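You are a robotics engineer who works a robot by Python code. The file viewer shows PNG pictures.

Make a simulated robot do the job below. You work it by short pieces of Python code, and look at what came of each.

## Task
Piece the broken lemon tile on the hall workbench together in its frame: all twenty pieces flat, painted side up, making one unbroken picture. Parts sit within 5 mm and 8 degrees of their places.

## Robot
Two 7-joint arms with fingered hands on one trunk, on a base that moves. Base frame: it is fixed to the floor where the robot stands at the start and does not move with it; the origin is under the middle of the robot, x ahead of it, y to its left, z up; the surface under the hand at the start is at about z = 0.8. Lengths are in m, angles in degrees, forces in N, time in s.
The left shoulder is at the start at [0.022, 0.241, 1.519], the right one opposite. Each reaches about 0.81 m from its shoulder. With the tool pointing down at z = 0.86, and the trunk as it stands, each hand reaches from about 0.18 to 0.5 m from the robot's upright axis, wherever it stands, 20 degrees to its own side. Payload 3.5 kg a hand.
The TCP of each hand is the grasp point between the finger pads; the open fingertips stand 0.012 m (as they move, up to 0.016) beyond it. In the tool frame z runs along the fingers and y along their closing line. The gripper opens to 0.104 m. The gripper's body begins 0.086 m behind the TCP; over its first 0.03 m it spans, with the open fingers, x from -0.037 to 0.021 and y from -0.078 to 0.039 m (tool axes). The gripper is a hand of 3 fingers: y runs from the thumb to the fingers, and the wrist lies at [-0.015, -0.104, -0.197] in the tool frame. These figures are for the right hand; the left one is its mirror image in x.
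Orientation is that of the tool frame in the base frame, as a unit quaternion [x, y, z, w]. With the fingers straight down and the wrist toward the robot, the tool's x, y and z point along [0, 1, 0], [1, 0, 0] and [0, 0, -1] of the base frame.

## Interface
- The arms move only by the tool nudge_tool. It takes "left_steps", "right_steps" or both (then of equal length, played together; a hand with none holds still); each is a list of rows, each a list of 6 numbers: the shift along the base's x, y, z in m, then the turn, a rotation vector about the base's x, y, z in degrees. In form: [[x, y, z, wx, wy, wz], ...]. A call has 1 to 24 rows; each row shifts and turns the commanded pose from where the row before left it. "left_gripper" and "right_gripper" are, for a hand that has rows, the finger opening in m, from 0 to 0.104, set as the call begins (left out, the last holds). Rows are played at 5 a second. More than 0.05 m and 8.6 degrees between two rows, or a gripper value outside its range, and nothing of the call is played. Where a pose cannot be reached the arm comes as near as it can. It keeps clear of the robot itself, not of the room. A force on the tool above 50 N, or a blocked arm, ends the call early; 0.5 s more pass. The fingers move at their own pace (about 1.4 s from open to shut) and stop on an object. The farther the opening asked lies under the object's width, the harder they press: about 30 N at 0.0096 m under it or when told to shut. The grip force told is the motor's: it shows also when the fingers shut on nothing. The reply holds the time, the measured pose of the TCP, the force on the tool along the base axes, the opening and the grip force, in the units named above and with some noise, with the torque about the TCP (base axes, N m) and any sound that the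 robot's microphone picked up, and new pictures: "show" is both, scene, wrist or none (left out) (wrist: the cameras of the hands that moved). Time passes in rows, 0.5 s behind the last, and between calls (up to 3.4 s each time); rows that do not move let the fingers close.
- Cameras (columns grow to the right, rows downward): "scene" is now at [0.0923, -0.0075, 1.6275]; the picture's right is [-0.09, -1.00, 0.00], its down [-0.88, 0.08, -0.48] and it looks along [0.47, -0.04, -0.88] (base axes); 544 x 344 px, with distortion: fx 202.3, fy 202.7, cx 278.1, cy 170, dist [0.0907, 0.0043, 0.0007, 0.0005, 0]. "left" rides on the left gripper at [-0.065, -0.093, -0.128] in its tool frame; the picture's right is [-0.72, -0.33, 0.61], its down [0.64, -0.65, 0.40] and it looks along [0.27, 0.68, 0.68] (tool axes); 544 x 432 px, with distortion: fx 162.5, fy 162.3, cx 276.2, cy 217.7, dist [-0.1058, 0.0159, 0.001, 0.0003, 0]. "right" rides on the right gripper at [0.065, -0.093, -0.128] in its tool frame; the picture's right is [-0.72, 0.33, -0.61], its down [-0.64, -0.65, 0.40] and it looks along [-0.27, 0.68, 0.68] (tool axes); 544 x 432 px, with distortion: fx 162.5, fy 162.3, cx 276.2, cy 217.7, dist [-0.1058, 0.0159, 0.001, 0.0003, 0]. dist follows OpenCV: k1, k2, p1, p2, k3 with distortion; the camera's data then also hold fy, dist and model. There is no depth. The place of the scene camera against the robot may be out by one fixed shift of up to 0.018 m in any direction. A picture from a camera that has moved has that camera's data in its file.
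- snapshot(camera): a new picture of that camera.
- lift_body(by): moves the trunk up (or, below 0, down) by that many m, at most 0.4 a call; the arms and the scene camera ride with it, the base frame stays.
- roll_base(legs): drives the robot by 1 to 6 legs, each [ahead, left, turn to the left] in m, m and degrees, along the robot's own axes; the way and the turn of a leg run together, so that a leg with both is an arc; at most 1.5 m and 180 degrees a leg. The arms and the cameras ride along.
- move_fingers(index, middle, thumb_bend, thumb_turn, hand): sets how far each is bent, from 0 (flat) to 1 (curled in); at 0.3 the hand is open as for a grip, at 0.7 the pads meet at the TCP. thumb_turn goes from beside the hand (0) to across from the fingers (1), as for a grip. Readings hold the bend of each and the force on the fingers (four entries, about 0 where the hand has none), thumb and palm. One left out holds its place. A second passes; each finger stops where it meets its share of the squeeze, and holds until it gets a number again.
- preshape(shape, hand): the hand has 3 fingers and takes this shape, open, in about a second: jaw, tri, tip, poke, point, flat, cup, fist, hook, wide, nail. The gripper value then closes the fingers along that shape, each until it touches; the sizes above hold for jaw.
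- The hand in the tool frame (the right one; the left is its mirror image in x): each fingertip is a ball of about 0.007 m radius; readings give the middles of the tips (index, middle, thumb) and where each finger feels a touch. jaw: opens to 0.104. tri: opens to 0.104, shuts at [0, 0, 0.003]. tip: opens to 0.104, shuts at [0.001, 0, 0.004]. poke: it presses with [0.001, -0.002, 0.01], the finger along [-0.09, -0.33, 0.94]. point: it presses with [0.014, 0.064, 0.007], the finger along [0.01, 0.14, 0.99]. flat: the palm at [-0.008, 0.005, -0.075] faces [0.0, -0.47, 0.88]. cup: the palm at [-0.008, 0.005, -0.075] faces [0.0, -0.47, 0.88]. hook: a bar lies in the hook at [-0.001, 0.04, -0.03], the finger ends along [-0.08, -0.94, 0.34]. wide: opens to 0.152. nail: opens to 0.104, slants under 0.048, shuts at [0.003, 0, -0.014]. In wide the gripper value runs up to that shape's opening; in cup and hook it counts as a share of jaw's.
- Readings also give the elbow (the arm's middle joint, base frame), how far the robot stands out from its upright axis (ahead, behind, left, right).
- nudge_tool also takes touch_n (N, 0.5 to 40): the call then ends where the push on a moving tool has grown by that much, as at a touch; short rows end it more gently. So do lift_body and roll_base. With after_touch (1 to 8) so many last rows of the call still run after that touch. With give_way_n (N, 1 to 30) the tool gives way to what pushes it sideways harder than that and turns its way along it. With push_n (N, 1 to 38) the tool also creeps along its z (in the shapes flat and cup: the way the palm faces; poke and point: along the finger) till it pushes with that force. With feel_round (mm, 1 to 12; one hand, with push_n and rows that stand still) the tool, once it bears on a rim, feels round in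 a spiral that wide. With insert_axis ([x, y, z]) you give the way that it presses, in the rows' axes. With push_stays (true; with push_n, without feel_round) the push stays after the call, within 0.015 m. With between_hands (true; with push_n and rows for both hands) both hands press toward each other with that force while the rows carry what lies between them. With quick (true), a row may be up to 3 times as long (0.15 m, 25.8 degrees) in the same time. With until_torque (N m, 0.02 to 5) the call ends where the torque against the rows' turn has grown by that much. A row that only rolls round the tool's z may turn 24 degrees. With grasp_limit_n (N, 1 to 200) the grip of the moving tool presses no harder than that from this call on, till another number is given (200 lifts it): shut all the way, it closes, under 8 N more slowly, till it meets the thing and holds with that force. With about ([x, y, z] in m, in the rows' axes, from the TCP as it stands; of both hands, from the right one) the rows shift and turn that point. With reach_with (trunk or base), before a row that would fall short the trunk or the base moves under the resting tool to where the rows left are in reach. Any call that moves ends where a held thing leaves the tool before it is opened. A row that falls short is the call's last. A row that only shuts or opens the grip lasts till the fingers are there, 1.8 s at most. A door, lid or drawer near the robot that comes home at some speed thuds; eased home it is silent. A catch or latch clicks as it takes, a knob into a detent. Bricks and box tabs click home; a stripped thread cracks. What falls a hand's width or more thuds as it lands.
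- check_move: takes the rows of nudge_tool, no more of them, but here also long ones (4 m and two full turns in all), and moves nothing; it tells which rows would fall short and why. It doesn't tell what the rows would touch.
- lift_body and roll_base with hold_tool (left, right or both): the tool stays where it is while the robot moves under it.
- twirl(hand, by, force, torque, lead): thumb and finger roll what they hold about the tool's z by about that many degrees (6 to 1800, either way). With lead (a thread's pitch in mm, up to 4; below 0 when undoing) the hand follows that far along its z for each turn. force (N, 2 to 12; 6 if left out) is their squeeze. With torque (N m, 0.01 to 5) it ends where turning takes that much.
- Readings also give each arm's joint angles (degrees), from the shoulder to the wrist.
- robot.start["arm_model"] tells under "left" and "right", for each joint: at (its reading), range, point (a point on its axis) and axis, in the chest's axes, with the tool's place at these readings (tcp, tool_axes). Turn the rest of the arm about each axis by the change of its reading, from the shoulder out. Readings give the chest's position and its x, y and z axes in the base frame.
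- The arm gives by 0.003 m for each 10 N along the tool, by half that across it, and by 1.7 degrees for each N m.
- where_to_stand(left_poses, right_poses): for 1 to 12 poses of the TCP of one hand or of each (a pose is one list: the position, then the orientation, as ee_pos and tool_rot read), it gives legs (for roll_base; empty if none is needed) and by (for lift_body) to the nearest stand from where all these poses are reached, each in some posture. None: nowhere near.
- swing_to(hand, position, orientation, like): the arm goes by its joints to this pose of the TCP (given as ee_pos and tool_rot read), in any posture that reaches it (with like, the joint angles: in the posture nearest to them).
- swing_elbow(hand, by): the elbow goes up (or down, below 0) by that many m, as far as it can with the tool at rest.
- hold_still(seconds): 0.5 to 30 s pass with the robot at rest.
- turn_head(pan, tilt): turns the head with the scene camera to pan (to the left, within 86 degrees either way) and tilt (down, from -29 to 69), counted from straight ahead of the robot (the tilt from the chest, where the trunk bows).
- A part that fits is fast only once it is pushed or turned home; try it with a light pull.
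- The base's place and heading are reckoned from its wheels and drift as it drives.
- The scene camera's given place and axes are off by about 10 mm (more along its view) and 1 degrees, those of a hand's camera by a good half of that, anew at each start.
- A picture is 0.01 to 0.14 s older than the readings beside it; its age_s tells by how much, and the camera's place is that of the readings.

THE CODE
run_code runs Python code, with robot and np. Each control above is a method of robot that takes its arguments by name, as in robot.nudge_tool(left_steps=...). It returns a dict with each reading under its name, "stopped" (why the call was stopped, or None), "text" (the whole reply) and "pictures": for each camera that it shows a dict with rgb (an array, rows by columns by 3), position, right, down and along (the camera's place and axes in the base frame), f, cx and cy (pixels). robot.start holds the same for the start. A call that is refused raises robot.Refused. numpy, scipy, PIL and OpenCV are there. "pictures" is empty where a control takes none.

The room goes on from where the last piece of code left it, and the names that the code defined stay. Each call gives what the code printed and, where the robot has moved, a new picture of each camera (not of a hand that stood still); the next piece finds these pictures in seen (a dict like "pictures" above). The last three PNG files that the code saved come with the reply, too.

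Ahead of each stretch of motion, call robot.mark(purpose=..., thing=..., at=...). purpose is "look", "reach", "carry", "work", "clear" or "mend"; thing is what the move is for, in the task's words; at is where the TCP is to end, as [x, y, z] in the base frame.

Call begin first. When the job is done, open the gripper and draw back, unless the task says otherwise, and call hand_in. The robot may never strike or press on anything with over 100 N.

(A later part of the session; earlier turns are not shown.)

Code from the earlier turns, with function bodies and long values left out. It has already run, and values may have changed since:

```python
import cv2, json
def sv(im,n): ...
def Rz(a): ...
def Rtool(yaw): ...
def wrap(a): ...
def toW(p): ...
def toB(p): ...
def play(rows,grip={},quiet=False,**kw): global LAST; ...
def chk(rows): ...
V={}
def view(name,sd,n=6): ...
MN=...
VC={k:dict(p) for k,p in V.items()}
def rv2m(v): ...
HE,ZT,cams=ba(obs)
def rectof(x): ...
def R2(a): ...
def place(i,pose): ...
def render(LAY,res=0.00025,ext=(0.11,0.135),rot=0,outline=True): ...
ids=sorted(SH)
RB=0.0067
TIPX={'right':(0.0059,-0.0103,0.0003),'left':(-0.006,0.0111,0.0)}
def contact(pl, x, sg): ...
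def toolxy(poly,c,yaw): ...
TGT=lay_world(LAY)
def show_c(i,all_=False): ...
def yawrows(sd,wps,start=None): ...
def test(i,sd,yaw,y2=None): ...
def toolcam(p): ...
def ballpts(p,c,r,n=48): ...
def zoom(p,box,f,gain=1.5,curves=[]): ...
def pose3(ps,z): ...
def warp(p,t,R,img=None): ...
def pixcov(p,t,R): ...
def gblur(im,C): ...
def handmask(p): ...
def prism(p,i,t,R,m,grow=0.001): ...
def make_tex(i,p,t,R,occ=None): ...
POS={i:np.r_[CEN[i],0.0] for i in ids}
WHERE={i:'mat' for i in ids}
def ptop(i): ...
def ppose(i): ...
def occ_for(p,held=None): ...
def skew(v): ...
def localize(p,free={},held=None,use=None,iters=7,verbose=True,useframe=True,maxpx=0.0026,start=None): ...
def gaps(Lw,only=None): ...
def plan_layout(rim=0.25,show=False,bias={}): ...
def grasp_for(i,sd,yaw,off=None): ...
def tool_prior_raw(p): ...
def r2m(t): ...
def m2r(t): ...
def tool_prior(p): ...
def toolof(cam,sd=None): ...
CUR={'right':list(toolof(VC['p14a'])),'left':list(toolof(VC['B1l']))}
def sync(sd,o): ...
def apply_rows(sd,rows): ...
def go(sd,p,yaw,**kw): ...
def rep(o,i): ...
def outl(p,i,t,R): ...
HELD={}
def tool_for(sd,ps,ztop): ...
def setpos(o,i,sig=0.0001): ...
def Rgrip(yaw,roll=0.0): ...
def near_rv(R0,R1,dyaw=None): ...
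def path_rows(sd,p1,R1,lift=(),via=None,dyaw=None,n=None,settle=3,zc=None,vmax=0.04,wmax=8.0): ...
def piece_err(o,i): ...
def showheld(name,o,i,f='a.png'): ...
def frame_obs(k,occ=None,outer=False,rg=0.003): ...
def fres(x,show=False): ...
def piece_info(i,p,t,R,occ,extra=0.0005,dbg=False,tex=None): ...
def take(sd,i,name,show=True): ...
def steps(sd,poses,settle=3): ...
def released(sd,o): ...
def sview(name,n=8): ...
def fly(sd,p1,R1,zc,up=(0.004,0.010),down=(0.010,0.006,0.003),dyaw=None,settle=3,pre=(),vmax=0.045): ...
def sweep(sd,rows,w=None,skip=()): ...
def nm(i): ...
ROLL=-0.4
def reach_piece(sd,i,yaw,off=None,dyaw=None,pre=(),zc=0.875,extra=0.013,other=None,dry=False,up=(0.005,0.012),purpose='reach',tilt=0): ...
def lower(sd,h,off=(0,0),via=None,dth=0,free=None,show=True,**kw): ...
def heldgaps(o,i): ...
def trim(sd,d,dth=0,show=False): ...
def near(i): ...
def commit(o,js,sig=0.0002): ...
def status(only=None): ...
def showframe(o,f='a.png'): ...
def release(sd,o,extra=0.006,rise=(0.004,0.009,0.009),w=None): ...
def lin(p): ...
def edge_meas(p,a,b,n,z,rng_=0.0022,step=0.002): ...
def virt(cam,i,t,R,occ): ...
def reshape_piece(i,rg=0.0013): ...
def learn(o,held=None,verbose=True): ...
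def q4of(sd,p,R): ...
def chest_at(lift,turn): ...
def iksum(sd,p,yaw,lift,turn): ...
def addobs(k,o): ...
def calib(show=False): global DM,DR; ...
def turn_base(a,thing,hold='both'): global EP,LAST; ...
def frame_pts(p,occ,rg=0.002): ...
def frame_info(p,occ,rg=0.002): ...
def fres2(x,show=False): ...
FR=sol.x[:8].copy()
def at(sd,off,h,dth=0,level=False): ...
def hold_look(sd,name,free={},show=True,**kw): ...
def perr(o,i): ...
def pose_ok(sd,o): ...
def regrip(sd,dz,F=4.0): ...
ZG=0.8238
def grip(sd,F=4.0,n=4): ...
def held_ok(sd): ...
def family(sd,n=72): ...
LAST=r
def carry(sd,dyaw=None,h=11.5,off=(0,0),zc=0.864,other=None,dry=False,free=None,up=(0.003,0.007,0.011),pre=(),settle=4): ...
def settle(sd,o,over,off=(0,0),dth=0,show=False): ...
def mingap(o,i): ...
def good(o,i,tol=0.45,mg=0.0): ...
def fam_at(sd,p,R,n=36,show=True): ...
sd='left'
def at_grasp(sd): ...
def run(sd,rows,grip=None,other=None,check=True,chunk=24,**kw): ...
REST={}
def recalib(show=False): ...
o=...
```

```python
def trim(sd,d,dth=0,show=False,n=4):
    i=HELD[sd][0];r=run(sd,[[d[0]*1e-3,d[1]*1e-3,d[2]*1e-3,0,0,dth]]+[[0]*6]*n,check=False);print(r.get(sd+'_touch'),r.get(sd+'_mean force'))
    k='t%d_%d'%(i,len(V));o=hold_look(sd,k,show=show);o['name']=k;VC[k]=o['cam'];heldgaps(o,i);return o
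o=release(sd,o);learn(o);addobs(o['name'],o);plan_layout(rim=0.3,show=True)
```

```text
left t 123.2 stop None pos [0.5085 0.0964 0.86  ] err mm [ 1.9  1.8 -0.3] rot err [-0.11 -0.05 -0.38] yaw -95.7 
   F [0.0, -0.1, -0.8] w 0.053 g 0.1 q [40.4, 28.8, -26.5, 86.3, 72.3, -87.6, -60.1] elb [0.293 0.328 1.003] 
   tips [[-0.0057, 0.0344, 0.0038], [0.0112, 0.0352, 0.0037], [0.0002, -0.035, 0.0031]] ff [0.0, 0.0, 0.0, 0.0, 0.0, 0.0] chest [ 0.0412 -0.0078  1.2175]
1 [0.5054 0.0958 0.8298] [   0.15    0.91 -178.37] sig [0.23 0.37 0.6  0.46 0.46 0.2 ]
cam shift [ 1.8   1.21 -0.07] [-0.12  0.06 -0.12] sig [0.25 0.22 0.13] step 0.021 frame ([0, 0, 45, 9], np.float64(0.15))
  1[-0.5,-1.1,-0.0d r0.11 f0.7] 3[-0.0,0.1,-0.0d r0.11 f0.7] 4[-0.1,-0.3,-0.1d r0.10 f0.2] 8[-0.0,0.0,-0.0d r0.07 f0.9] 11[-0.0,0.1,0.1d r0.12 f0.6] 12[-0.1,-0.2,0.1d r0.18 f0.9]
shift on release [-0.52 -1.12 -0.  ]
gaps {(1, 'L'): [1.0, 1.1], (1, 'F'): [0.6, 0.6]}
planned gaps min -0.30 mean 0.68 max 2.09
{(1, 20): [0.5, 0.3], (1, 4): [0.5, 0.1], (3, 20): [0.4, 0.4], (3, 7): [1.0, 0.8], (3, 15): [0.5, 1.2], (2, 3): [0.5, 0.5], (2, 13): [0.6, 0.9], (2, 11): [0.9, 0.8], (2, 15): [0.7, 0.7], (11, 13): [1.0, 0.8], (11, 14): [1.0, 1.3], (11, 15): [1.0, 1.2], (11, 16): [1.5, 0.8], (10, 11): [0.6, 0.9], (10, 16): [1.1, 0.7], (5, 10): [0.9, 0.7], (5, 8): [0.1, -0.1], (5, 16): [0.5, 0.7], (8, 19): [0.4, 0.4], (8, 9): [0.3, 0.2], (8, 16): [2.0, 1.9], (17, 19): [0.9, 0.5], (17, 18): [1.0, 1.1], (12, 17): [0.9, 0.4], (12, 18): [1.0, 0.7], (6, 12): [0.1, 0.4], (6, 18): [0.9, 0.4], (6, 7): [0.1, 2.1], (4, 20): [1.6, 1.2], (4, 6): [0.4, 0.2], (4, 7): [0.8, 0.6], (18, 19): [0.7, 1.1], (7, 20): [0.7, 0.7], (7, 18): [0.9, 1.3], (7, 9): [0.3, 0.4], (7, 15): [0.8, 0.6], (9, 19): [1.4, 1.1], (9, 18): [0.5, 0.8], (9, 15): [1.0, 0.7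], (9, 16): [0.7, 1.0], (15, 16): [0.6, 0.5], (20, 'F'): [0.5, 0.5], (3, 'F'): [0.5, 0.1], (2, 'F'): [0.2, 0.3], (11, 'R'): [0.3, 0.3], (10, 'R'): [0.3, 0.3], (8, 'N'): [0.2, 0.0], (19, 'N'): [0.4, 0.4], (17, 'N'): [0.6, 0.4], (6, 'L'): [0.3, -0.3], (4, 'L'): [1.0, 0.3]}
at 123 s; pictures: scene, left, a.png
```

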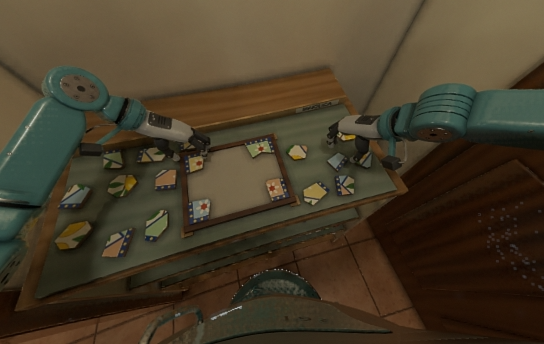

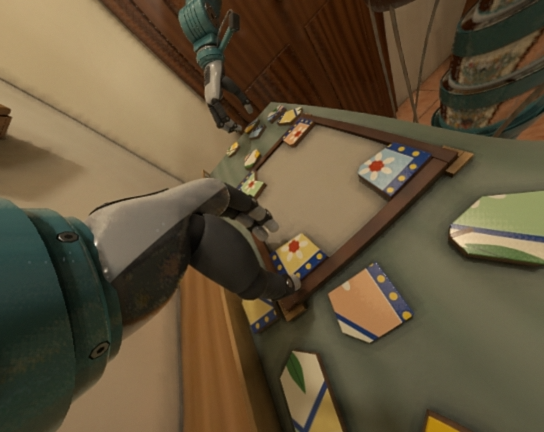

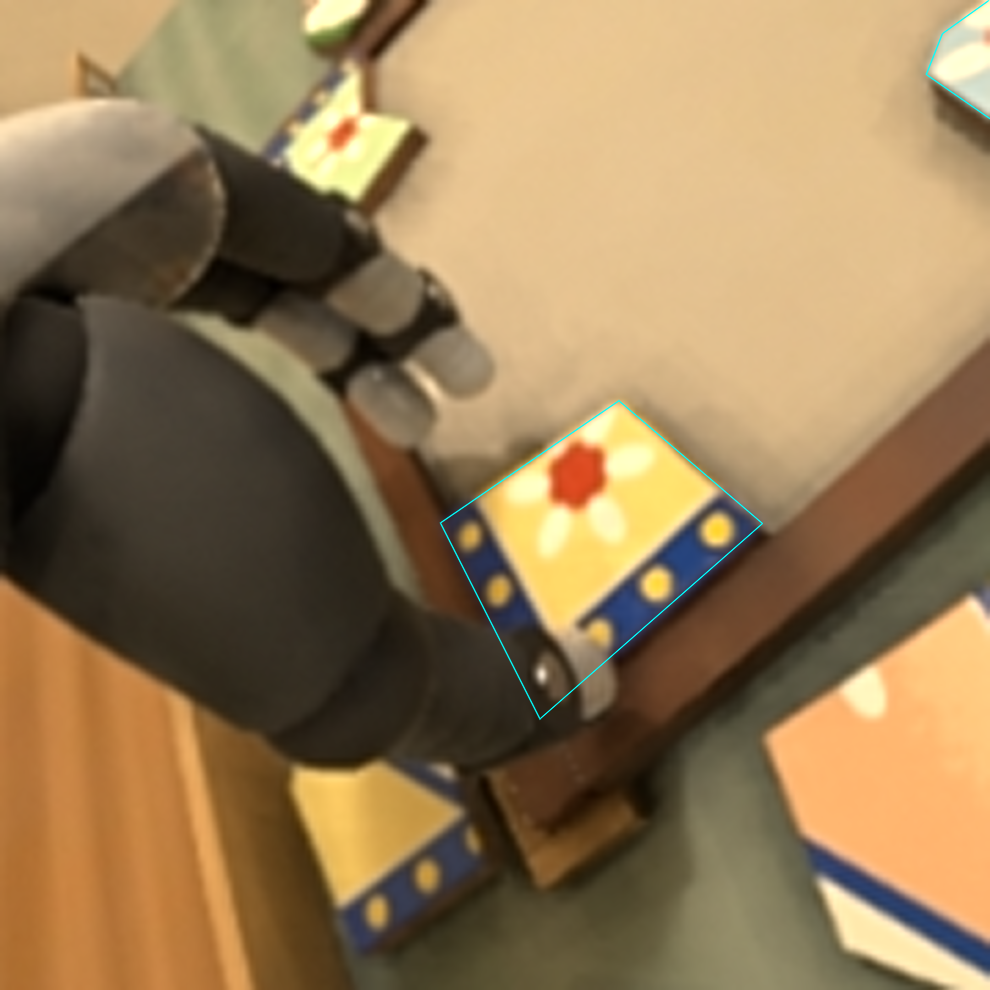

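```python
import types
status()
names=[k for k,v in globals().items() if isinstance(v,types.FunctionType)]
print(names)
```

```text
gaps {(13, 14): [0.9, 1.3], (1, 'L'): [1.0, 1.1], (1, 'F'): [0.6, 0.6], (13, 'F'): [0.6, 0.5], (14, 'F'): [0.2, 0.1], (14, 'R'): [0.2, -0.0], (5, 'R'): [1.7, 1.7], (5, 'N'): [0.5, 0.5], (12, 'N'): [0.5, 0.1], (12, 'L'): [0.7, 0.1]}
['up', 'proj', 'ray', 'back', 'ortho', 'grid', 'sv', 'snaps', 'st', 'tri', 'o2uv', 'u', 'fk', 'Rz', 'Rtool', 'quat', 'rotm', 'wrap', 'ik_all', 'rng', 'brief', 'toW', 'toB', 'picW', 'poseW', 'avg', 'poseB', 'wts', 'vline', 'seg_rows', 'rowsB', 'apply_rows', 'yawof', 'play', 'rows_to', 'chk', 'view', 'nm', 'patch', 'tick', 'montage', 'orth', 'camR', 'setcam', 'tool_from_cam', 'least_squares', 'polymask', 'normals', 'sdist', 'inside', 'match', 'collect', 'rv2m', 'tool_prior', 'cam_from_tool', 'ba', 'samp', 'pxsize', 'edge_meas', 'lines2poly', 'refine', 'draw', 'poly2lines', 'fit_line', 'profile', 'plot', 'rgbplot', 'rectof', 'fres', 'centroid', 'R2', 'place', 'ang', 'edge', 'render', 'auto_pairs', 'fit_layout', 'dots', 'pdist', 'contact', 'toolxy', 'grasp_eval', 'chest', 'reach', 'lay_world', 'show_c', 'getc', 'yawrows', 'test', 'toolcam', 'ballpts', 'zoom', 'pose3', 'warp', 'pixcov', 'gblur', 'handmask', 'prism', 'make_tex', 'piece_info', 'ptop', 'ppose', 'occ_for', 'frame_info', 'skew', 'localize', 'minimize', 'gaps', 'plan_layout', 'grasp_for', '_tp', 'tool_prior_raw', 'r2m', 'm2r', 'addobs', 'calib', 'toolof', 'sync', '_apply', 'go', 'rep', 'outl', 'take', 'tool_for', 'setpos', 'Rgrip', 'near_rv', 'path_rows', 'run', 'piece_err', 'showheld', 'frame_obs', '_pi', 'hold_look', 'steps', 'at', 'released', 'sview', 'fly', 'sweep', 'reach_piece', 'grip', 'carry', 'lower', 'heldgaps', 'trim', 'near', 'commit', 'status',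 'showframe', 'release', 'lin', '_em', 'virt', 'reshape_piece', 'learn', 'q4of', 'chest_at', 'iksum', 'turn_base', 'held_ok', 'frame_pts', 'fres2', 'perr', 'pose_ok', 'regrip', 'family', 'settle', 'mingap', 'good', 'fam_at', 'at_grasp', 'recalib']
at 123 s; pictures: none, as the robot has not moved
```

```python
p=view('t_%d'%len(V),'left');o=localize(p,free={1:(0.001,1.5)})
showframe(o,'a.png')
q=sview('s_%d'%len(V));sv(zoom(q,(100,60,460,300),3.5,1.2),'b.png')
```

```text
cam shift [ 1.79  1.21 -0.07] [-0.13  0.05 -0.12] sig [0.25 0.22 0.13] step 0.022 frame ([0, 0, 45, 9], np.float64(0.14))
  1[-0.0,-0.0,-0.0d r0.11 f0.7] 3[-0.0,0.1,-0.0d r0.11 f0.7] 4[-0.1,-0.3,-0.1d r0.10 f0.2] 8[-0.0,0.0,-0.1d r0.07 f0.9] 11[-0.0,0.1,0.1d r0.12 f0.6] 12[-0.1,-0.2,0.1d r0.18 f0.9]
at 123 s; pictures: a.png, b.png
```

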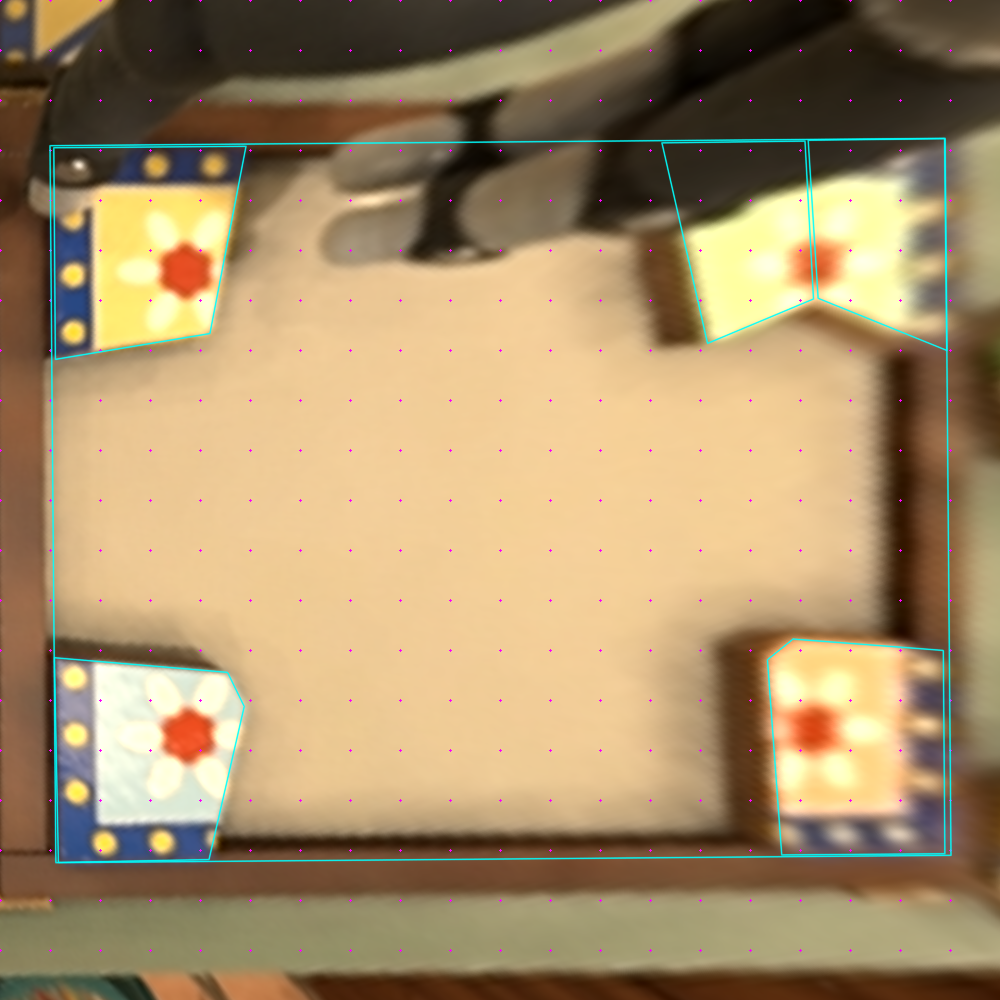

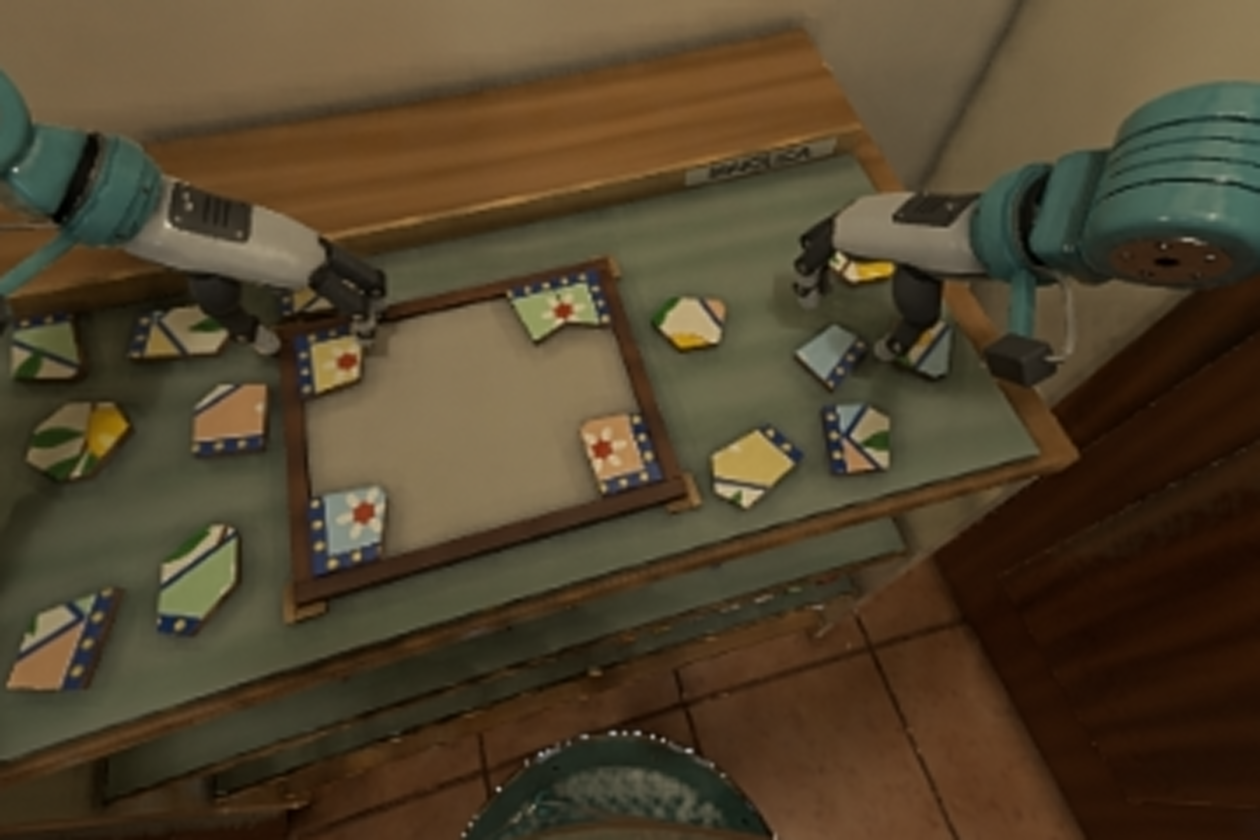

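```python
print({k:v for k,v in LAST.items() if k.startswith('left') })
print(TIPX,RB)
sync('left',o)
def push_rows(sd,i,yaw,d,w=0.070,z=0.8322,gap=0.002,over=0.001,xoff=0,zc=None,up=(),dyaw=None):
    """rows that bring the two finger pads down beside piece i and shove it by d (mm, world xy)"""
    R=Rgrip(yaw,ROLL);R2_=Rtool(yaw)[:2,:2];pl=toolxy(place(i,POS[i]),POS[i][:2],yaw);mid=(TIPX[sd][0]+TIPX[sd][1])/2+xoff
    c=[contact(pl+[mid,0],TIPX[sd][k],1) for k in (0,1)];print('contacts',np.round([c[0][0]*1e3,c[1][0]*1e3,c[0][1],c[1][1]],1))
    touch=POS[i][:2]+R2_@np.array([-mid,max(c[0][0],c[1][0])-(w/2+RB)])
    start=np.r_[touch+R2_@[0,gap],z];d=np.array(d)*1e-3;end=np.r_[touch+d*(1+over/np.linalg.norm(d)),z]
    return start,np.r_[touch,z],end,R
s_,t_,e_,R_=push_rows('left',1,-100,(0.6,1.05));print(s_,t_,e_,CUR['left'][0])
rows=steps('left',[(np.r_[s_[:2]*0.6+CUR['left'][0][:2]*0.4,0.856],Rz(-2)@CUR['left'][1]),(np.r_[s_[:2],0.849],R_),(np.r_[s_[:2],0.840],R_),(np.r_[s_[:2],0.8345],R_),(s_,R_)],settle=2)
print(np.round(rows,4));sweep('left',rows,0.070);print(chk({'left':rows}))
print(np.round(place(8,POS[8]),3),np.round(rectof(FR),4))
```

```text
{'left_ee_pos': [0.5821, 0.0674, 0.86], 'left_tool_rot': [0.999, 0.038, 0.0, 0.004], 'left_ft_force': [0.0, -0.1, -0.8], 'left_moment': [-0.02, 0.0, 0.01], 'left_gripper_width': 0.053, 'left_grasp_force': 0.1, 'left_shape': 'jaw', 'left_bend': [0.49, 0.49, 0.5, 1.0], 'left_finger forces': [0.0, 0.0, 0.0, 0.0, 0.0, 0.0], 'left_fingertips': [[-0.0057, 0.0344, 0.0038], [0.0112, 0.0352, 0.0037], [0.0002, -0.035, 0.0031]], 'left_joint angles': [40.4, 28.8, -26.5, 86.3, 72.3, -87.6, -60.1], 'left_elbow': [0.3299, 0.2578, 1.0031], "left joints allow a turn about the tool's z of": [130.0, -160.0]}
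{'right': (0.0059, -0.0103, 0.0003), 'left': (-0.006, 0.0111, 0.0)} 0.0067
contacts [30.4 30.6 -0.9 -0.9]
[0.5046 0.1049 0.8322] [0.505  0.1069 0.8322] [0.5061 0.1088 0.8322] [0.5071 0.0956 0.8606]
[[-0.0015  0.0056 -0.0046 -0.      0.     -2.    ]
 [-0.001   0.0037 -0.007   0.0918 -0.2385 -1.8972]
 [ 0.      0.     -0.009   0.      0.      0.    ]
 [ 0.      0.     -0.0055  0.      0.      0.    ]
 [ 0.      0.     -0.0023  0.      0.      0.    ]
 [ 0.      0.      0.      0.      0.      0.    ]
 [ 0.      0.      0.      0.      0.      0.    ]]
clear mm {1: (0.8, 2), 8: (5.6, 3)} rows 7
every row is in reach
left fingertips at the last pose, as now bent (base frame): [[0.573, 0.041, 0.828], [0.59, 0.04, 0.828], [0.578, 0.11, 0.829]]
[[0.507 0.18 ]
 [0.498 0.146]
 [0.444 0.152]
 [0.451 0.199]
 [0.492 0.197]] [[ 0.5328  0.121 ]
 [ 0.5349 -0.1297]
 [ 0.3341 -0.1313]
 [ 0.3321  0.1193]]
at 123 s; pictures: scene
```

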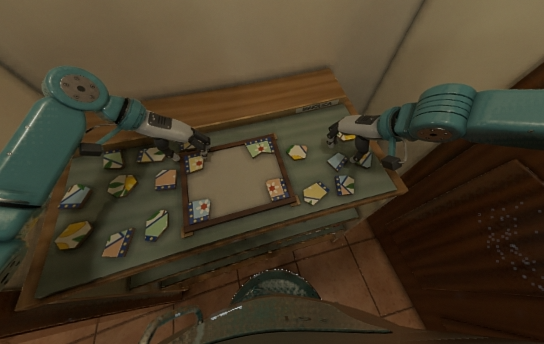

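```python
sd='left'
robot.mark(purpose='work',thing=nm(1),at=toB(m2r(e_)).tolist())
r=run(sd,rows,grip=0.070);print(r['left_finger forces'],r['left_fingertips'])
k='p1_%d'%len(V);p=view(k,sd);o=localize(p,free={1:(0.001,1.5)});sync(sd,o);print(CUR[sd][0],s_)
if max(r['left_finger forces'])<1 and not r['stopped'] and np.abs(CUR[sd][0]-s_).max()<0.0015:
    wact=(r['left_fingertips'][0][1]+r['left_fingertips'][1][1])/2-(0.035+RB);print('finger offset',wact)
    e2=e_.copy();e2[:2]-=Rtool(-100)[:2,1]*wact
    d=e2-CUR[sd][0];d[2]=0
    r=run(sd,[np.r_[d*0.55,0,0,0],np.r_[d*0.45,0,0,0]]+[[0]*6]*3,check=False);print(r['left_finger forces'],r.get('left_touch'))
    k='p1_%d'%len(V);p=view(k,sd);o=localize(p,free={1:(0.002,2)});sync(sd,o);commit(o,[1]);status([1])
    sv(zoom(p,(189,160,369,340),5.5,1.6,[outl(o['cam'],1,*o['P'][1])]),'a.png')
```

```text
left t 124.9 stop None pos [0.5066 0.105  0.8329] err mm [2.4 1.  1. ] rot err [ 0.14  0.13 -0.27] yaw -99.5 
   F [0.0, -0.3, -0.7] w 0.0689 g 0.0 q [39.3, 28.8, -27.6, 82.2, 72.8, -86.6, -67.4] elb [0.288 0.327 1.001] 
   tips [[-0.0059, 0.0414, 0.0033], [0.0108, 0.0423, 0.0039], [-0.0002, -0.0422, 0.0027]] ff [0.0, 0.0, 0.0, 0.1, 0.0, 0.1] chest [ 0.0411 -0.0078  1.2175]
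[0.0, 0.0, 0.0, 0.1, 0.0, 0.1] [[-0.0059, 0.0414, 0.0033], [0.0108, 0.0423, 0.0039], [-0.0002, -0.0422, 0.0027]]
cam shift [1.42 1.26 0.12] [-0.12  0.11 -0.04] sig [0.2  0.17 0.13] step 0.004 frame ([0, 0, 45, 9], np.float64(0.2))
  1[0.1,-0.0,0.4d r0.19 f0.7] 3[-0.0,0.1,-0.1d r0.08 f0.6] 4[-0.1,-0.2,-0.0d r0.07 f0.1] 8[-0.0,-0.0,0.0d r0.07 f0.9] 11[-0.0,0.1,0.1d r0.09 f0.7] 12[-0.0,-0.3,0.1d r0.15 f0.8]
[0.5039 0.105  0.8322] [0.5046 0.1049 0.8322]
finger offset 0.00014999999999999736
left t 126.0 stop None pos [0.508  0.1084 0.8324] err mm [1.6 0.5 0.5] rot err [ 0.14  0.13 -0.27] yaw -99.5 
   F [-0.1, -0.2, -0.5] w 0.0694 g 0.1 q [39.5, 29.0, -27.4, 81.6, 73.0, -86.8, -67.9] elb [0.291 0.333 1.   ] 
   tips [[-0.0055, 0.0426, 0.0035], [0.0108, 0.0423, 0.0039], [-0.0002, -0.0422, 0.0027]] ff [0.1, 0.0, 0.0, 0.0, 0.0, 0.1] chest [ 0.0411 -0.0078  1.2175]
[0.1, 0.0, 0.0, 0.0, 0.0, 0.1] None
cam shift [ 0.98  0.73 -0.25] [-0.15  0.06 -0.04] sig [0.22 0.18 0.13] step 0.003 frame ([0, 0, 45, 9], np.float64(0.17))
  1[0.3,0.4,0.5d r0.19 f0.7] 3[0.0,-0.0,-0.1d r0.11 f0.7] 8[-0.1,-0.1,-0.0d r0.08 f0.9] 11[-0.0,0.2,0.1d r0.08 f0.7] 12[-0.1,-0.2,0.0d r0.15 f0.8]
gaps {(1, 'L'): [0.8, 0.4], (1, 'F'): [0.4, 0.0]}
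at 126 s; pictures: scene, left, a.png
```

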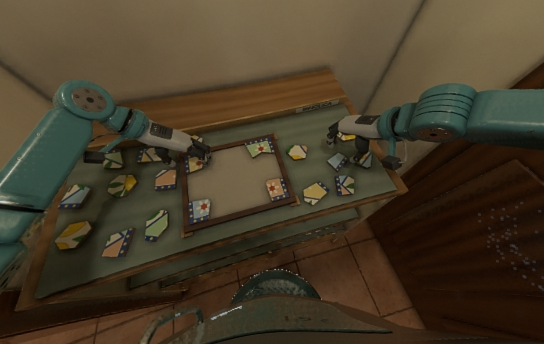

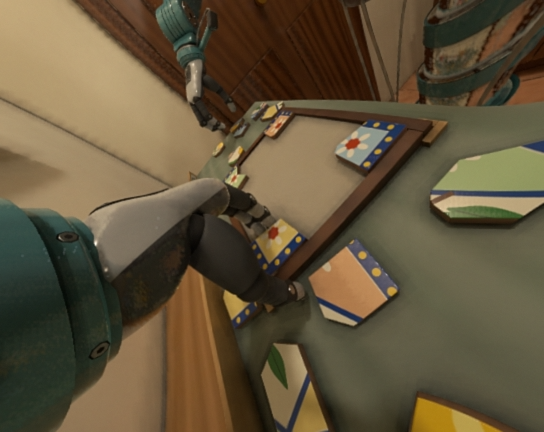

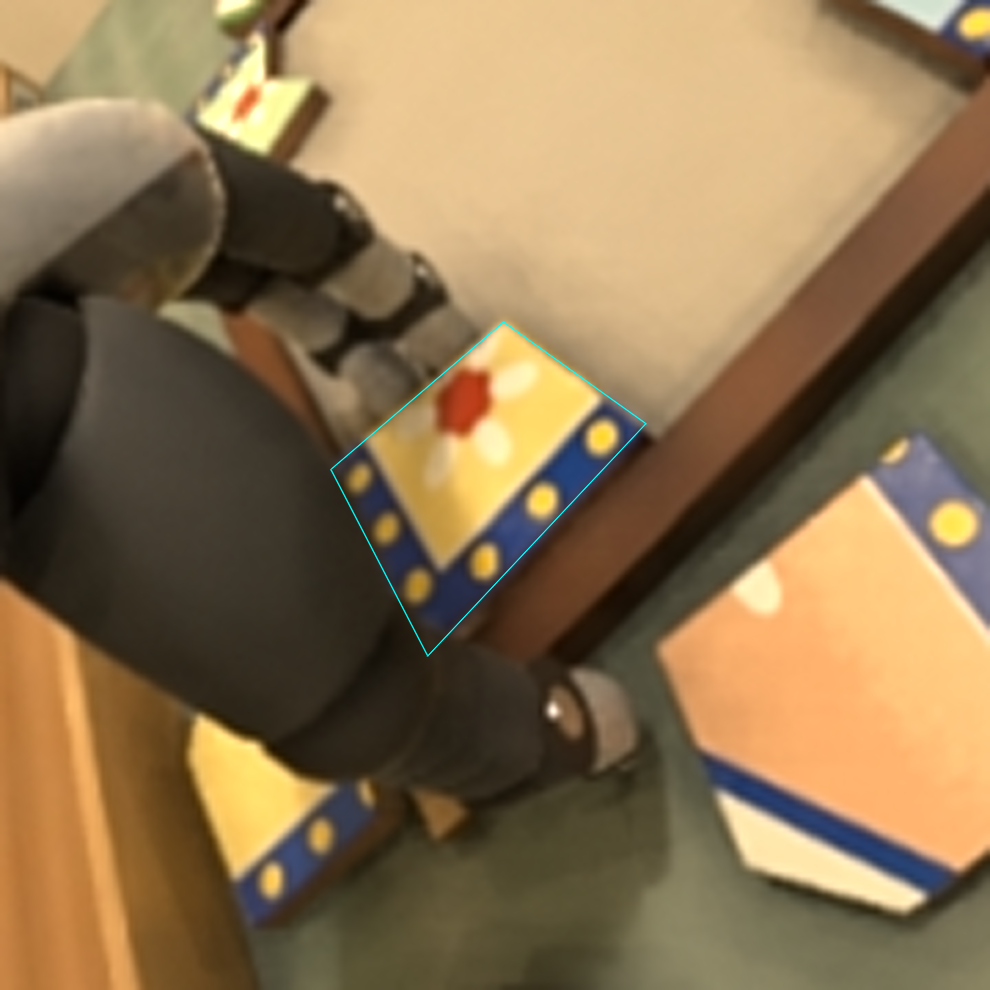

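```python
r=run(sd,[[0.0002,0.0011,0,0,0,0],[0.0002,0.0011,0,0,0,0]]+[[0]*6]*2,check=False);print(r['left_finger forces'],r.get('left_touch'))
k='p1_%d'%len(V);p=view(k,sd);o=localize(p,free={1:(0.002,2)});sync(sd,o);commit(o,[1]);status([1])
sv(zoom(p,(189,160,369,340),5.5,1.6,[outl(o['cam'],1,*o['P'][1])]),'a.png')
plan_layout(rim=0.3,show=True)
show_c(2)
rows=reach_piece(sd,2,92,dyaw=192,pre=[[-0.0005,-0.003,0.001,0,0,0]],up=(0.007,0.012),zc=0.870,dry=True)
```

```text
left t 127.3 stop None pos [0.5099 0.1096 0.8323] err mm [ 3.1 -0.5  0.4] rot err [ 0.14  0.13 -0.27] yaw -99.5 
   F [-0.8, -1.6, 0.1] w 0.0704 g 0.1 q [39.5, 29.1, -27.3, 81.5, 73.2, -86.9, -68.2] elb [0.287 0.333 1.002] 
   tips [[-0.0055, 0.0426, 0.0035], [0.0113, 0.0431, 0.0041], [-0.0002, -0.0422, 0.0027]] ff [0.8, 0.8, 0.1, 0.1, 0.0, 0.0] chest [ 0.0411 -0.0079  1.2175]
[0.8, 0.8, 0.1, 0.1, 0.0, 0.0] [[-0.0052, 0.036, 0.0039], [0.0103, 0.037, 0.0038], None]
cam shift [1.21 0.93 0.08] [-0.18  0.07 -0.12] sig [0.22 0.18 0.13] step 0.002 frame ([0, 0, 44, 9], np.float64(0.14))
  1[0.3,0.3,-0.1d r0.19 f0.6] 3[0.0,-0.0,-0.1d r0.12 f0.7] 8[-0.1,-0.1,-0.0d r0.09 f0.9] 11[-0.0,0.2,0.1d r0.08 f0.7] 12[-0.1,-0.2,0.0d r0.14 f0.8]
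gaps {(1, 'L'): [0.4, 0.1], (1, 'F'): [0.0, -0.2]}
planned gaps min -0.31 mean 0.71 max 2.03
{(1, 20): [0.9, 0.5], (1, 4): [1.0, 0.3], (3, 20): [0.6, 0.7], (3, 7): [0.8, 0.7], (3, 15): [0.7, 1.3], (2, 3): [0.7, 0.7], (2, 13): [0.8, 1.0], (2, 11): [1.0, 0.8], (2, 15): [0.7, 0.6], (11, 13): [1.0, 0.8], (11, 14): [1.0, 1.4], (11, 15): [1.1, 1.3], (11, 16): [1.5, 0.8], (10, 11): [0.6, 0.9], (10, 16): [1.1, 0.8], (5, 10): [0.9, 0.7], (5, 8): [0.1, -0.1], (5, 16): [0.5, 0.8], (8, 19): [0.4, 0.4], (8, 9): [0.3, 0.2], (8, 16): [2.0, 1.9], (17, 19): [0.9, 0.5], (17, 18): [1.0, 1.2], (12, 17): [0.8, 0.4], (12, 18): [1.0, 0.7], (6, 12): [0.3, 0.7], (6, 18): [0.9, 0.5], (6, 7): [0.0, 2.0], (4, 20): [1.1, 0.9], (4, 6): [0.5, 0.4], (4, 7): [0.9, 0.7], (18, 19): [0.7, 1.2], (7, 20): [0.7, 0.9], (7, 18): [0.9, 1.3], (7, 9): [0.3, 0.5], (7, 15): [0.8, 0.6], (9, 19): [1.4, 1.1], (9, 18): [0.5, 0.8], (9, 15): [1.0, 0.7], (9, 16): [0.7, 1.0], (15, 16): [0.6, 0.6], (20, 'F'): [0.4, 0.3], (3, 'F'): [0.5, 0.1], (2, 'F'): [0.2, 0.2], (11, 'R'): [0.4, 0.3], (10, 'R'): [0.3, 0.4], (8, 'N'): [0.3, 0.0], (19, 'N'): [0.4, 0.5], (17, 'N'): [0.6, 0.4], (6, 'L'): [0.2, -0.3], (4, 'L'): [0.8, 0.2]}
piece 2 turn 1
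  l yaw   84->  85 sc 23 ang [10, 10, -18] dy 3.0 w 43 off 2 lip 20 need [1] blk [3, 13] pick [-0.3, -0.4] place [-0.4]
{'i': 2, 'sd': 'left', 'yaw': 92, 'off': np.float64(0.001), 'tcp': array([0.5781, 0.3039]), 'w': np.float64(0.0408), 'dy': np.float64(0.0005), 'angs': [2, 2, -10], 'worst': np.float64(9.615333076444482)}
clear mm {1: (-7.5, 0), 2: (5.0, 32), 8: (6.5, 0)} rows 38
every row is in reach
left fingertips at the last pose, as now bent (base frame): [[0.614, 0.328, 0.821], [0.597, 0.325, 0.821], [0.626, 0.243, 0.821]]
at 127 s; pictures: scene, a.png
```

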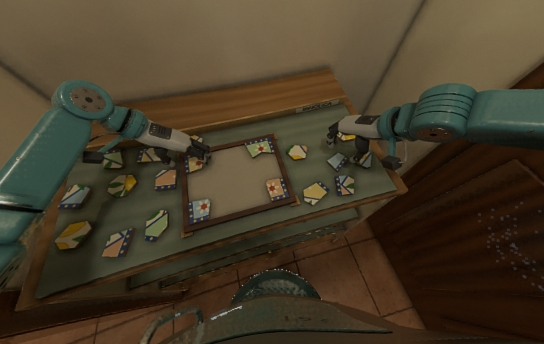

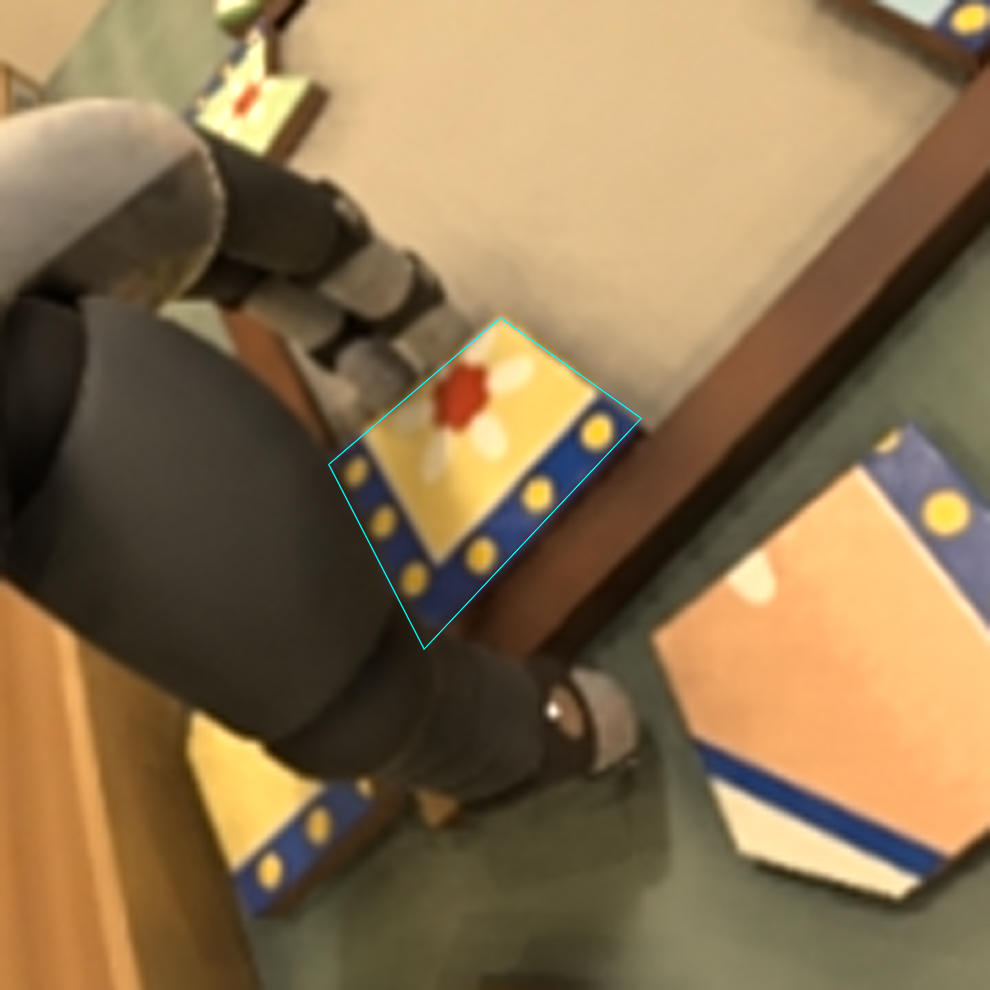

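```python
for yaw in (-100,-95,-90,-85,-80):
    g=grasp_for(11,'left',yaw);print(yaw,{k:(np.round(v,4) if k in('tcp','w','dy','off') else v) for k,v in g.items()})
g=grasp_for(11,'left',-90)
fam_at('left',np.r_[g['tcp'],ZG],Rgrip(-90,ROLL));print()
fam_at('left',np.r_[TGT[11][:2],0.842],Rgrip(24,ROLL));print()
rows=reach_piece(sd,11,-90,pre=[[-0.0005,-0.003,0.001,0,0,0]],up=(0.007,0.012),zc=0.865,dry=True)
def tipsat(i,sd,yaw,off=None,ps=None):
    g=grasp_for(i,sd,yaw,off);ps=TGT[i] if ps is None else ps;y2=yaw+wrap(ps[2]-POS[i][2]);tcp=ps[:2]+R2(ps[2]-POS[i][2])@(g['tcp']-POS[i][:2])
    return [tcp+Rtool(y2)[:2,:2]@[TIPX[sd][k],(g['w']/2+RB)*(1 if k<2 else -1)] for k in range(3)]
def planpic(items=(),f='b.png',res=0.00028):
    L={i:(POS[i] if WHERE[i]=='frame' else TGT[i]) for i in ids};ext=(0.13,0.15);c0=np.array([0.4335,-0.0052])
    im=render({i:np.r_[v[:2]-c0,v[2]] for i,v in L.items()},res=res,ext=ext)
    px=lambda P:np.round(np.c_[(ext[1]-(P[:,1]-c0[1]))/res,(ext[0]-(P[:,0]-c0[0]))/res]).astype(np.int32)
    for i in ids:
        cv2.polylines(im,[px(place(i,L[i]))],True,(255,0,255) if WHERE[i]=='frame' else (255,255,255),2 if WHERE[i]=='frame' else 1)
    cv2.polylines(im,[px(rectof(FR))],True,(0,255,255),1)
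    for it in items:
        for k,t in enumerate(tipsat(*it)): cv2.circle(im,tuple(int(v) for v in px(t[None])[0]),int(RB/res),(255,0,0) if k==2 else (0,0,255),2)
    sv(im,f)
planpic([(11,'left',-90),(2,'left',92),(8,'left',-12),(3,'left',81)])
```

```text
-100 {'i': 11, 'sd': 'left', 'yaw': -100, 'off': np.float64(-0.001), 'tcp': array([0.3582, 0.1926]), 'w': np.float64(0.0458), 'dy': np.float64(0.0027), 'angs': [7, 9, -8], 'worst': np.float64(9.04288513638673)}
-95 {'i': 11, 'sd': 'left', 'yaw': -95, 'off': np.float64(0.0), 'tcp': array([0.3573, 0.1926]), 'w': np.float64(0.0456), 'dy': np.float64(0.0012), 'angs': [4, 4, -3], 'worst': np.float64(4.042885136386736)}
-90 {'i': 11, 'sd': 'left', 'yaw': -90, 'off': np.float64(0.001), 'tcp': array([0.3563, 0.1925]), 'w': np.float64(0.0457), 'dy': np.float64(-0.0003), 'angs': [-1, -1, 2], 'worst': np.float64(2.4262400596810125)}
-85 {'i': 11, 'sd': 'left', 'yaw': -85, 'off': np.float64(0.001), 'tcp': array([0.3564, 0.1924]), 'w': np.float64(0.0463), 'dy': np.float64(-0.0018), 'angs': [-6, -6, 7], 'worst': np.float64(7.426240059680994)}
-80 {'i': 11, 'sd': 'left', 'yaw': -80, 'off': np.float64(0.001), 'tcp': array([0.3565, 0.1924]), 'w': np.float64(0.0474), 'dy': np.float64(-0.0033), 'angs': [-11, -11, 12], 'worst': np.float64(12.426240059681001)}
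   [   2   10   18  120   53 -112  -74] [0.112 0.284 0.918]
   [  -1   18   13  120   59 -105  -68] [0.11  0.324 0.928]
   [ -2  26   8 120  65 -97 -64] [0.111 0.362 0.944]
   [ -3  34   2 120  69 -89 -61] [0.117 0.397 0.965]
   [ -3  43  -3 120  73 -80 -58] [0.127 0.428 0.99 ]
   [ -2  51 -10 120  77 -72 -56] [0.141 0.454 1.019]
   [  2  59 -18 120  81 -63 -54] [0.158 0.474 1.05 ]
   [  9  67 -30 120  85 -54 -53] [0.178 0.488 1.083]
   [ 25  73 -50 120  89 -45 -52] [0.2   0.495 1.117]
   [ 54  76 -84 120  94 -36 -52] [0.224 0.495 1.15 ]
   [  87   74 -121  120  100  -27  -54] [0.249 0.489 1.182]

   [  30  -16  -43   84  -33 -102   70] [0.215 0.101 0.963]
   [  35  -12  -49   84  -24 -105   76] [0.239 0.117 0.968]
   [  40   -8  -56   84  -15 -107   83] [0.264 0.131 0.977]
   [  46   -5  -63   84   -5 -108   90] [0.288 0.142 0.991]
   [  52   -2  -71   84    4 -109   97] [0.311 0.15  1.009]
   [  58   -1  -78   84   14 -108  104] [0.331 0.155 1.03 ]
   [  64    0  -86   84   23 -105  111] [0.349 0.156 1.054]
   [  71    0  -94   84   31 -102  117] [0.363 0.154 1.08 ]
   [  77    0 -101   84   40  -98  123] [0.374 0.148 1.108]
   [  83   -2 -109   84   47  -93  128] [0.381 0.139 1.136]
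   [  89   -5 -116   84   55  -88  133] [0.383 0.127 1.163]
   [  95   -8 -123   84   62  -82  136] [0.381 0.112 1.189]
   [ 100  -12 -130   84   68  -76  139] [0.375 0.095 1.213]

{'i': 11, 'sd': 'left', 'yaw': -90, 'off': np.float64(0.001), 'tcp': array([0.3563, 0.1925]), 'w': np.float64(0.0457), 'dy': np.float64(-0.0003), 'angs': [-1, -1, 2], 'worst': np.float64(2.4262400596810125)}
clear mm {1: (-7.5, 0), 8: (6.3, 0), 10: (6.8, 11), 11: (5.1, 11)} rows 17
every row is in reach
left fingertips at the last pose, as now bent (base frame): [[0.42, 0.094, 0.82], [0.436, 0.096, 0.821], [0.41, 0.179, 0.821]]
at 127 s; pictures: scene, b.png
```

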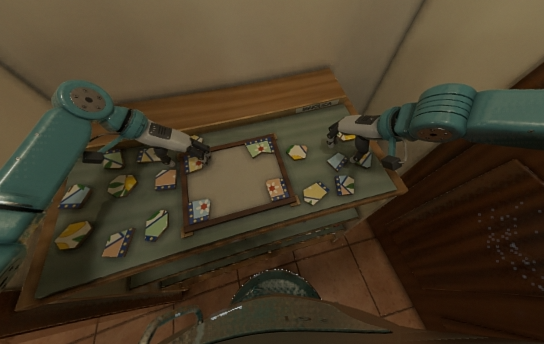

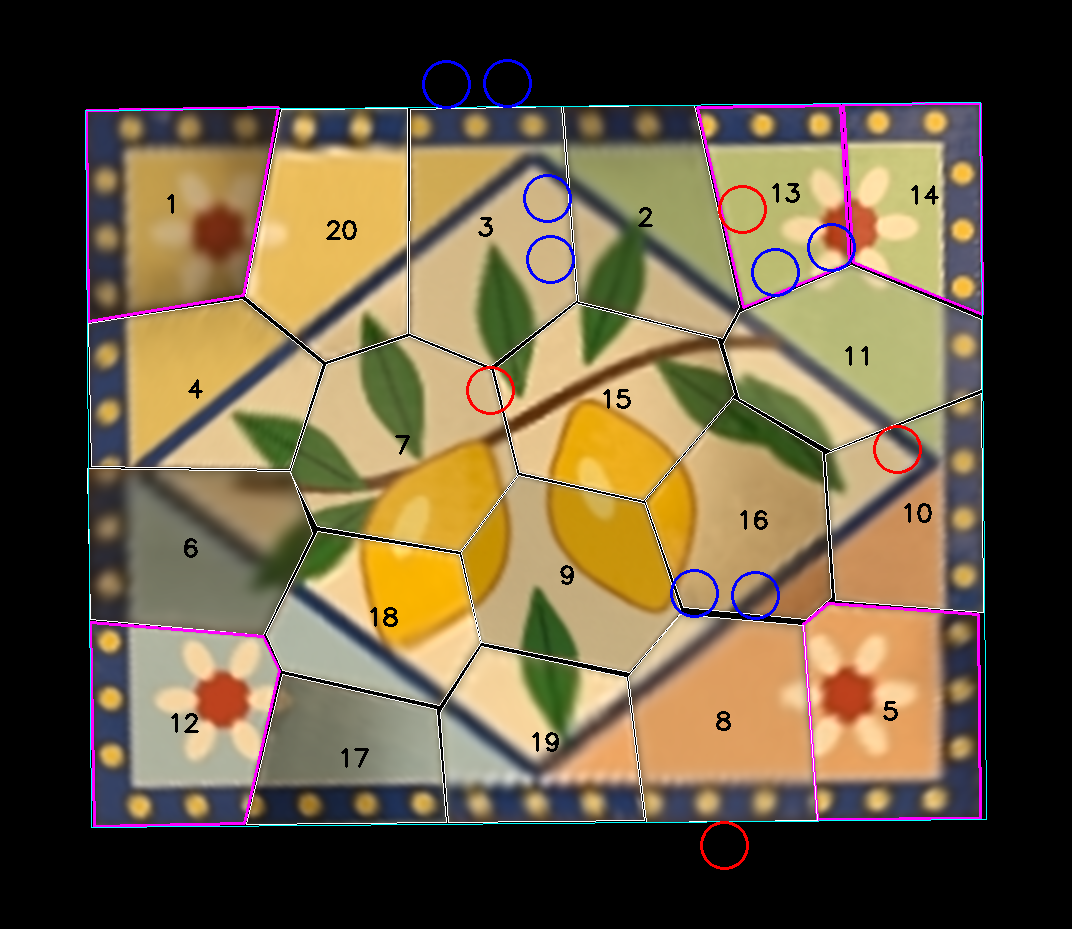

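```python
def backoff(sd,i,d,rise=(0.007,0.009)):
    robot.mark(purpose='clear',thing=nm(i),at=toB(m2r(CUR[sd][0]+[d[0],d[1],sum(rise)])).tolist())
    return run(sd,[[d[0],d[1],0,0,0,0]]+[[0,0,z,0,0,0] for z in rise],check=False)
backoff(sd,1,(-0.0006,-0.0038))
p=view('p1_%d'%len(V),sd);o=localize(p,free={1:(0.001,1)});sync(sd,o);commit(o,[1]);status([1]);learn(o)
o=reach_piece(sd,11,-91,off=-0.0005,zc=0.865,up=(0.005,));learn(o)
if pose_ok(sd,o): o=grip(sd,F=3.5);print(held_ok(sd))
```

```text
left t 128.3 stop None pos [0.5083 0.1059 0.8483] err mm [ 2.  -0.4  0.4] rot err [ 0.12  0.01 -0.27] yaw -99.5 
   F [0.3, 0.4, 0.2] w 0.0695 g 0.1 q [40.2, 29.4, -27.1, 84.0, 73.4, -88.3, -65.5] elb [0.291 0.331 1.003] 
   tips [[-0.0055, 0.0426, 0.0035], [0.0108, 0.0423, 0.004], [-0.0002, -0.0422, 0.0027]] ff [0.0, 0.1, 0.0, 0.0, 0.1, 0.1] chest [ 0.0411 -0.0077  1.2175]
cam shift [0.47 0.41 0.16] [-0.05  0.08 -0.01] sig [0.24 0.2  0.13] step 0.001 frame ([1, 0, 45, 9], np.float64(0.17))
  1[-0.2,-0.1,-0.3d r0.21 f0.8] 3[0.0,0.0,-0.1d r0.12 f0.7] 8[-0.0,-0.1,-0.0d r0.08 f0.9] 11[-0.0,0.1,0.0d r0.09 f0.8] 12[-0.1,-0.3,-0.0d r0.15 f0.8]
gaps {(1, 'L'): [0.4, 0.4], (1, 'F'): [0.1, 0.2]}
{'i': 11, 'sd': 'left', 'yaw': -91, 'off': np.float64(-0.0005), 'tcp': array([0.3578, 0.1925]), 'w': np.float64(0.0456), 'dy': np.float64(0.0), 'angs': [0, 0, 1], 'worst': np.float64(1.4262400596810025)}
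clear mm {10: (6.4, 9), 11: (5.1, 9)} rows 15
left t 130.0 stop stopped in row 7 (left hand): the arm was blocked; the commanded pose is now the measured one pos [0.4411 0.1434 0.8655] err mm [ 81.8 -49.3  41.6] rot err [-0.01 -0.52 -5.04] yaw -95.5 
   F [-0.1, -0.5, 0.6] w 0.0591 g 0.0 q [25.0, 39.0, -18.2, 106.2, 76.1, -87.1, -56.0] elb [0.231 0.39  0.996] 
   tips [[-0.005, 0.0357, 0.0033], [0.0104, 0.0356, 0.0044], [0.0005, -0.0377, 0.0022]] ff [0.0, 0.0, 0.0, 0.1, 0.1, 0.0] chest [ 0.0414 -0.0104  1.2169]
STOPPED stopped in row 7 (left hand): the arm was blocked; the commanded pose is now the measured one
cam shift [-0.18 -0.08  0.21] [-0.03 -0.07  0.03] sig [0.57 0.57 0.71] step 0.027 frame None
  3[-0.0,0.0,-0.0d r0.41 f0.8] 8[0.0,0.0,-0.0d r0.42 f0.1] 10[0.0,0.0,0.0d r0.37 f0.8] 11[-0.1,-0.4,-0.5d r0.31 f0.8]
tool error mm [ 32.86 -19.19  16.96] [-0.01 -0.59 -3.87] None
POSE NOT OK
at 130 s; pictures: scene, left
```

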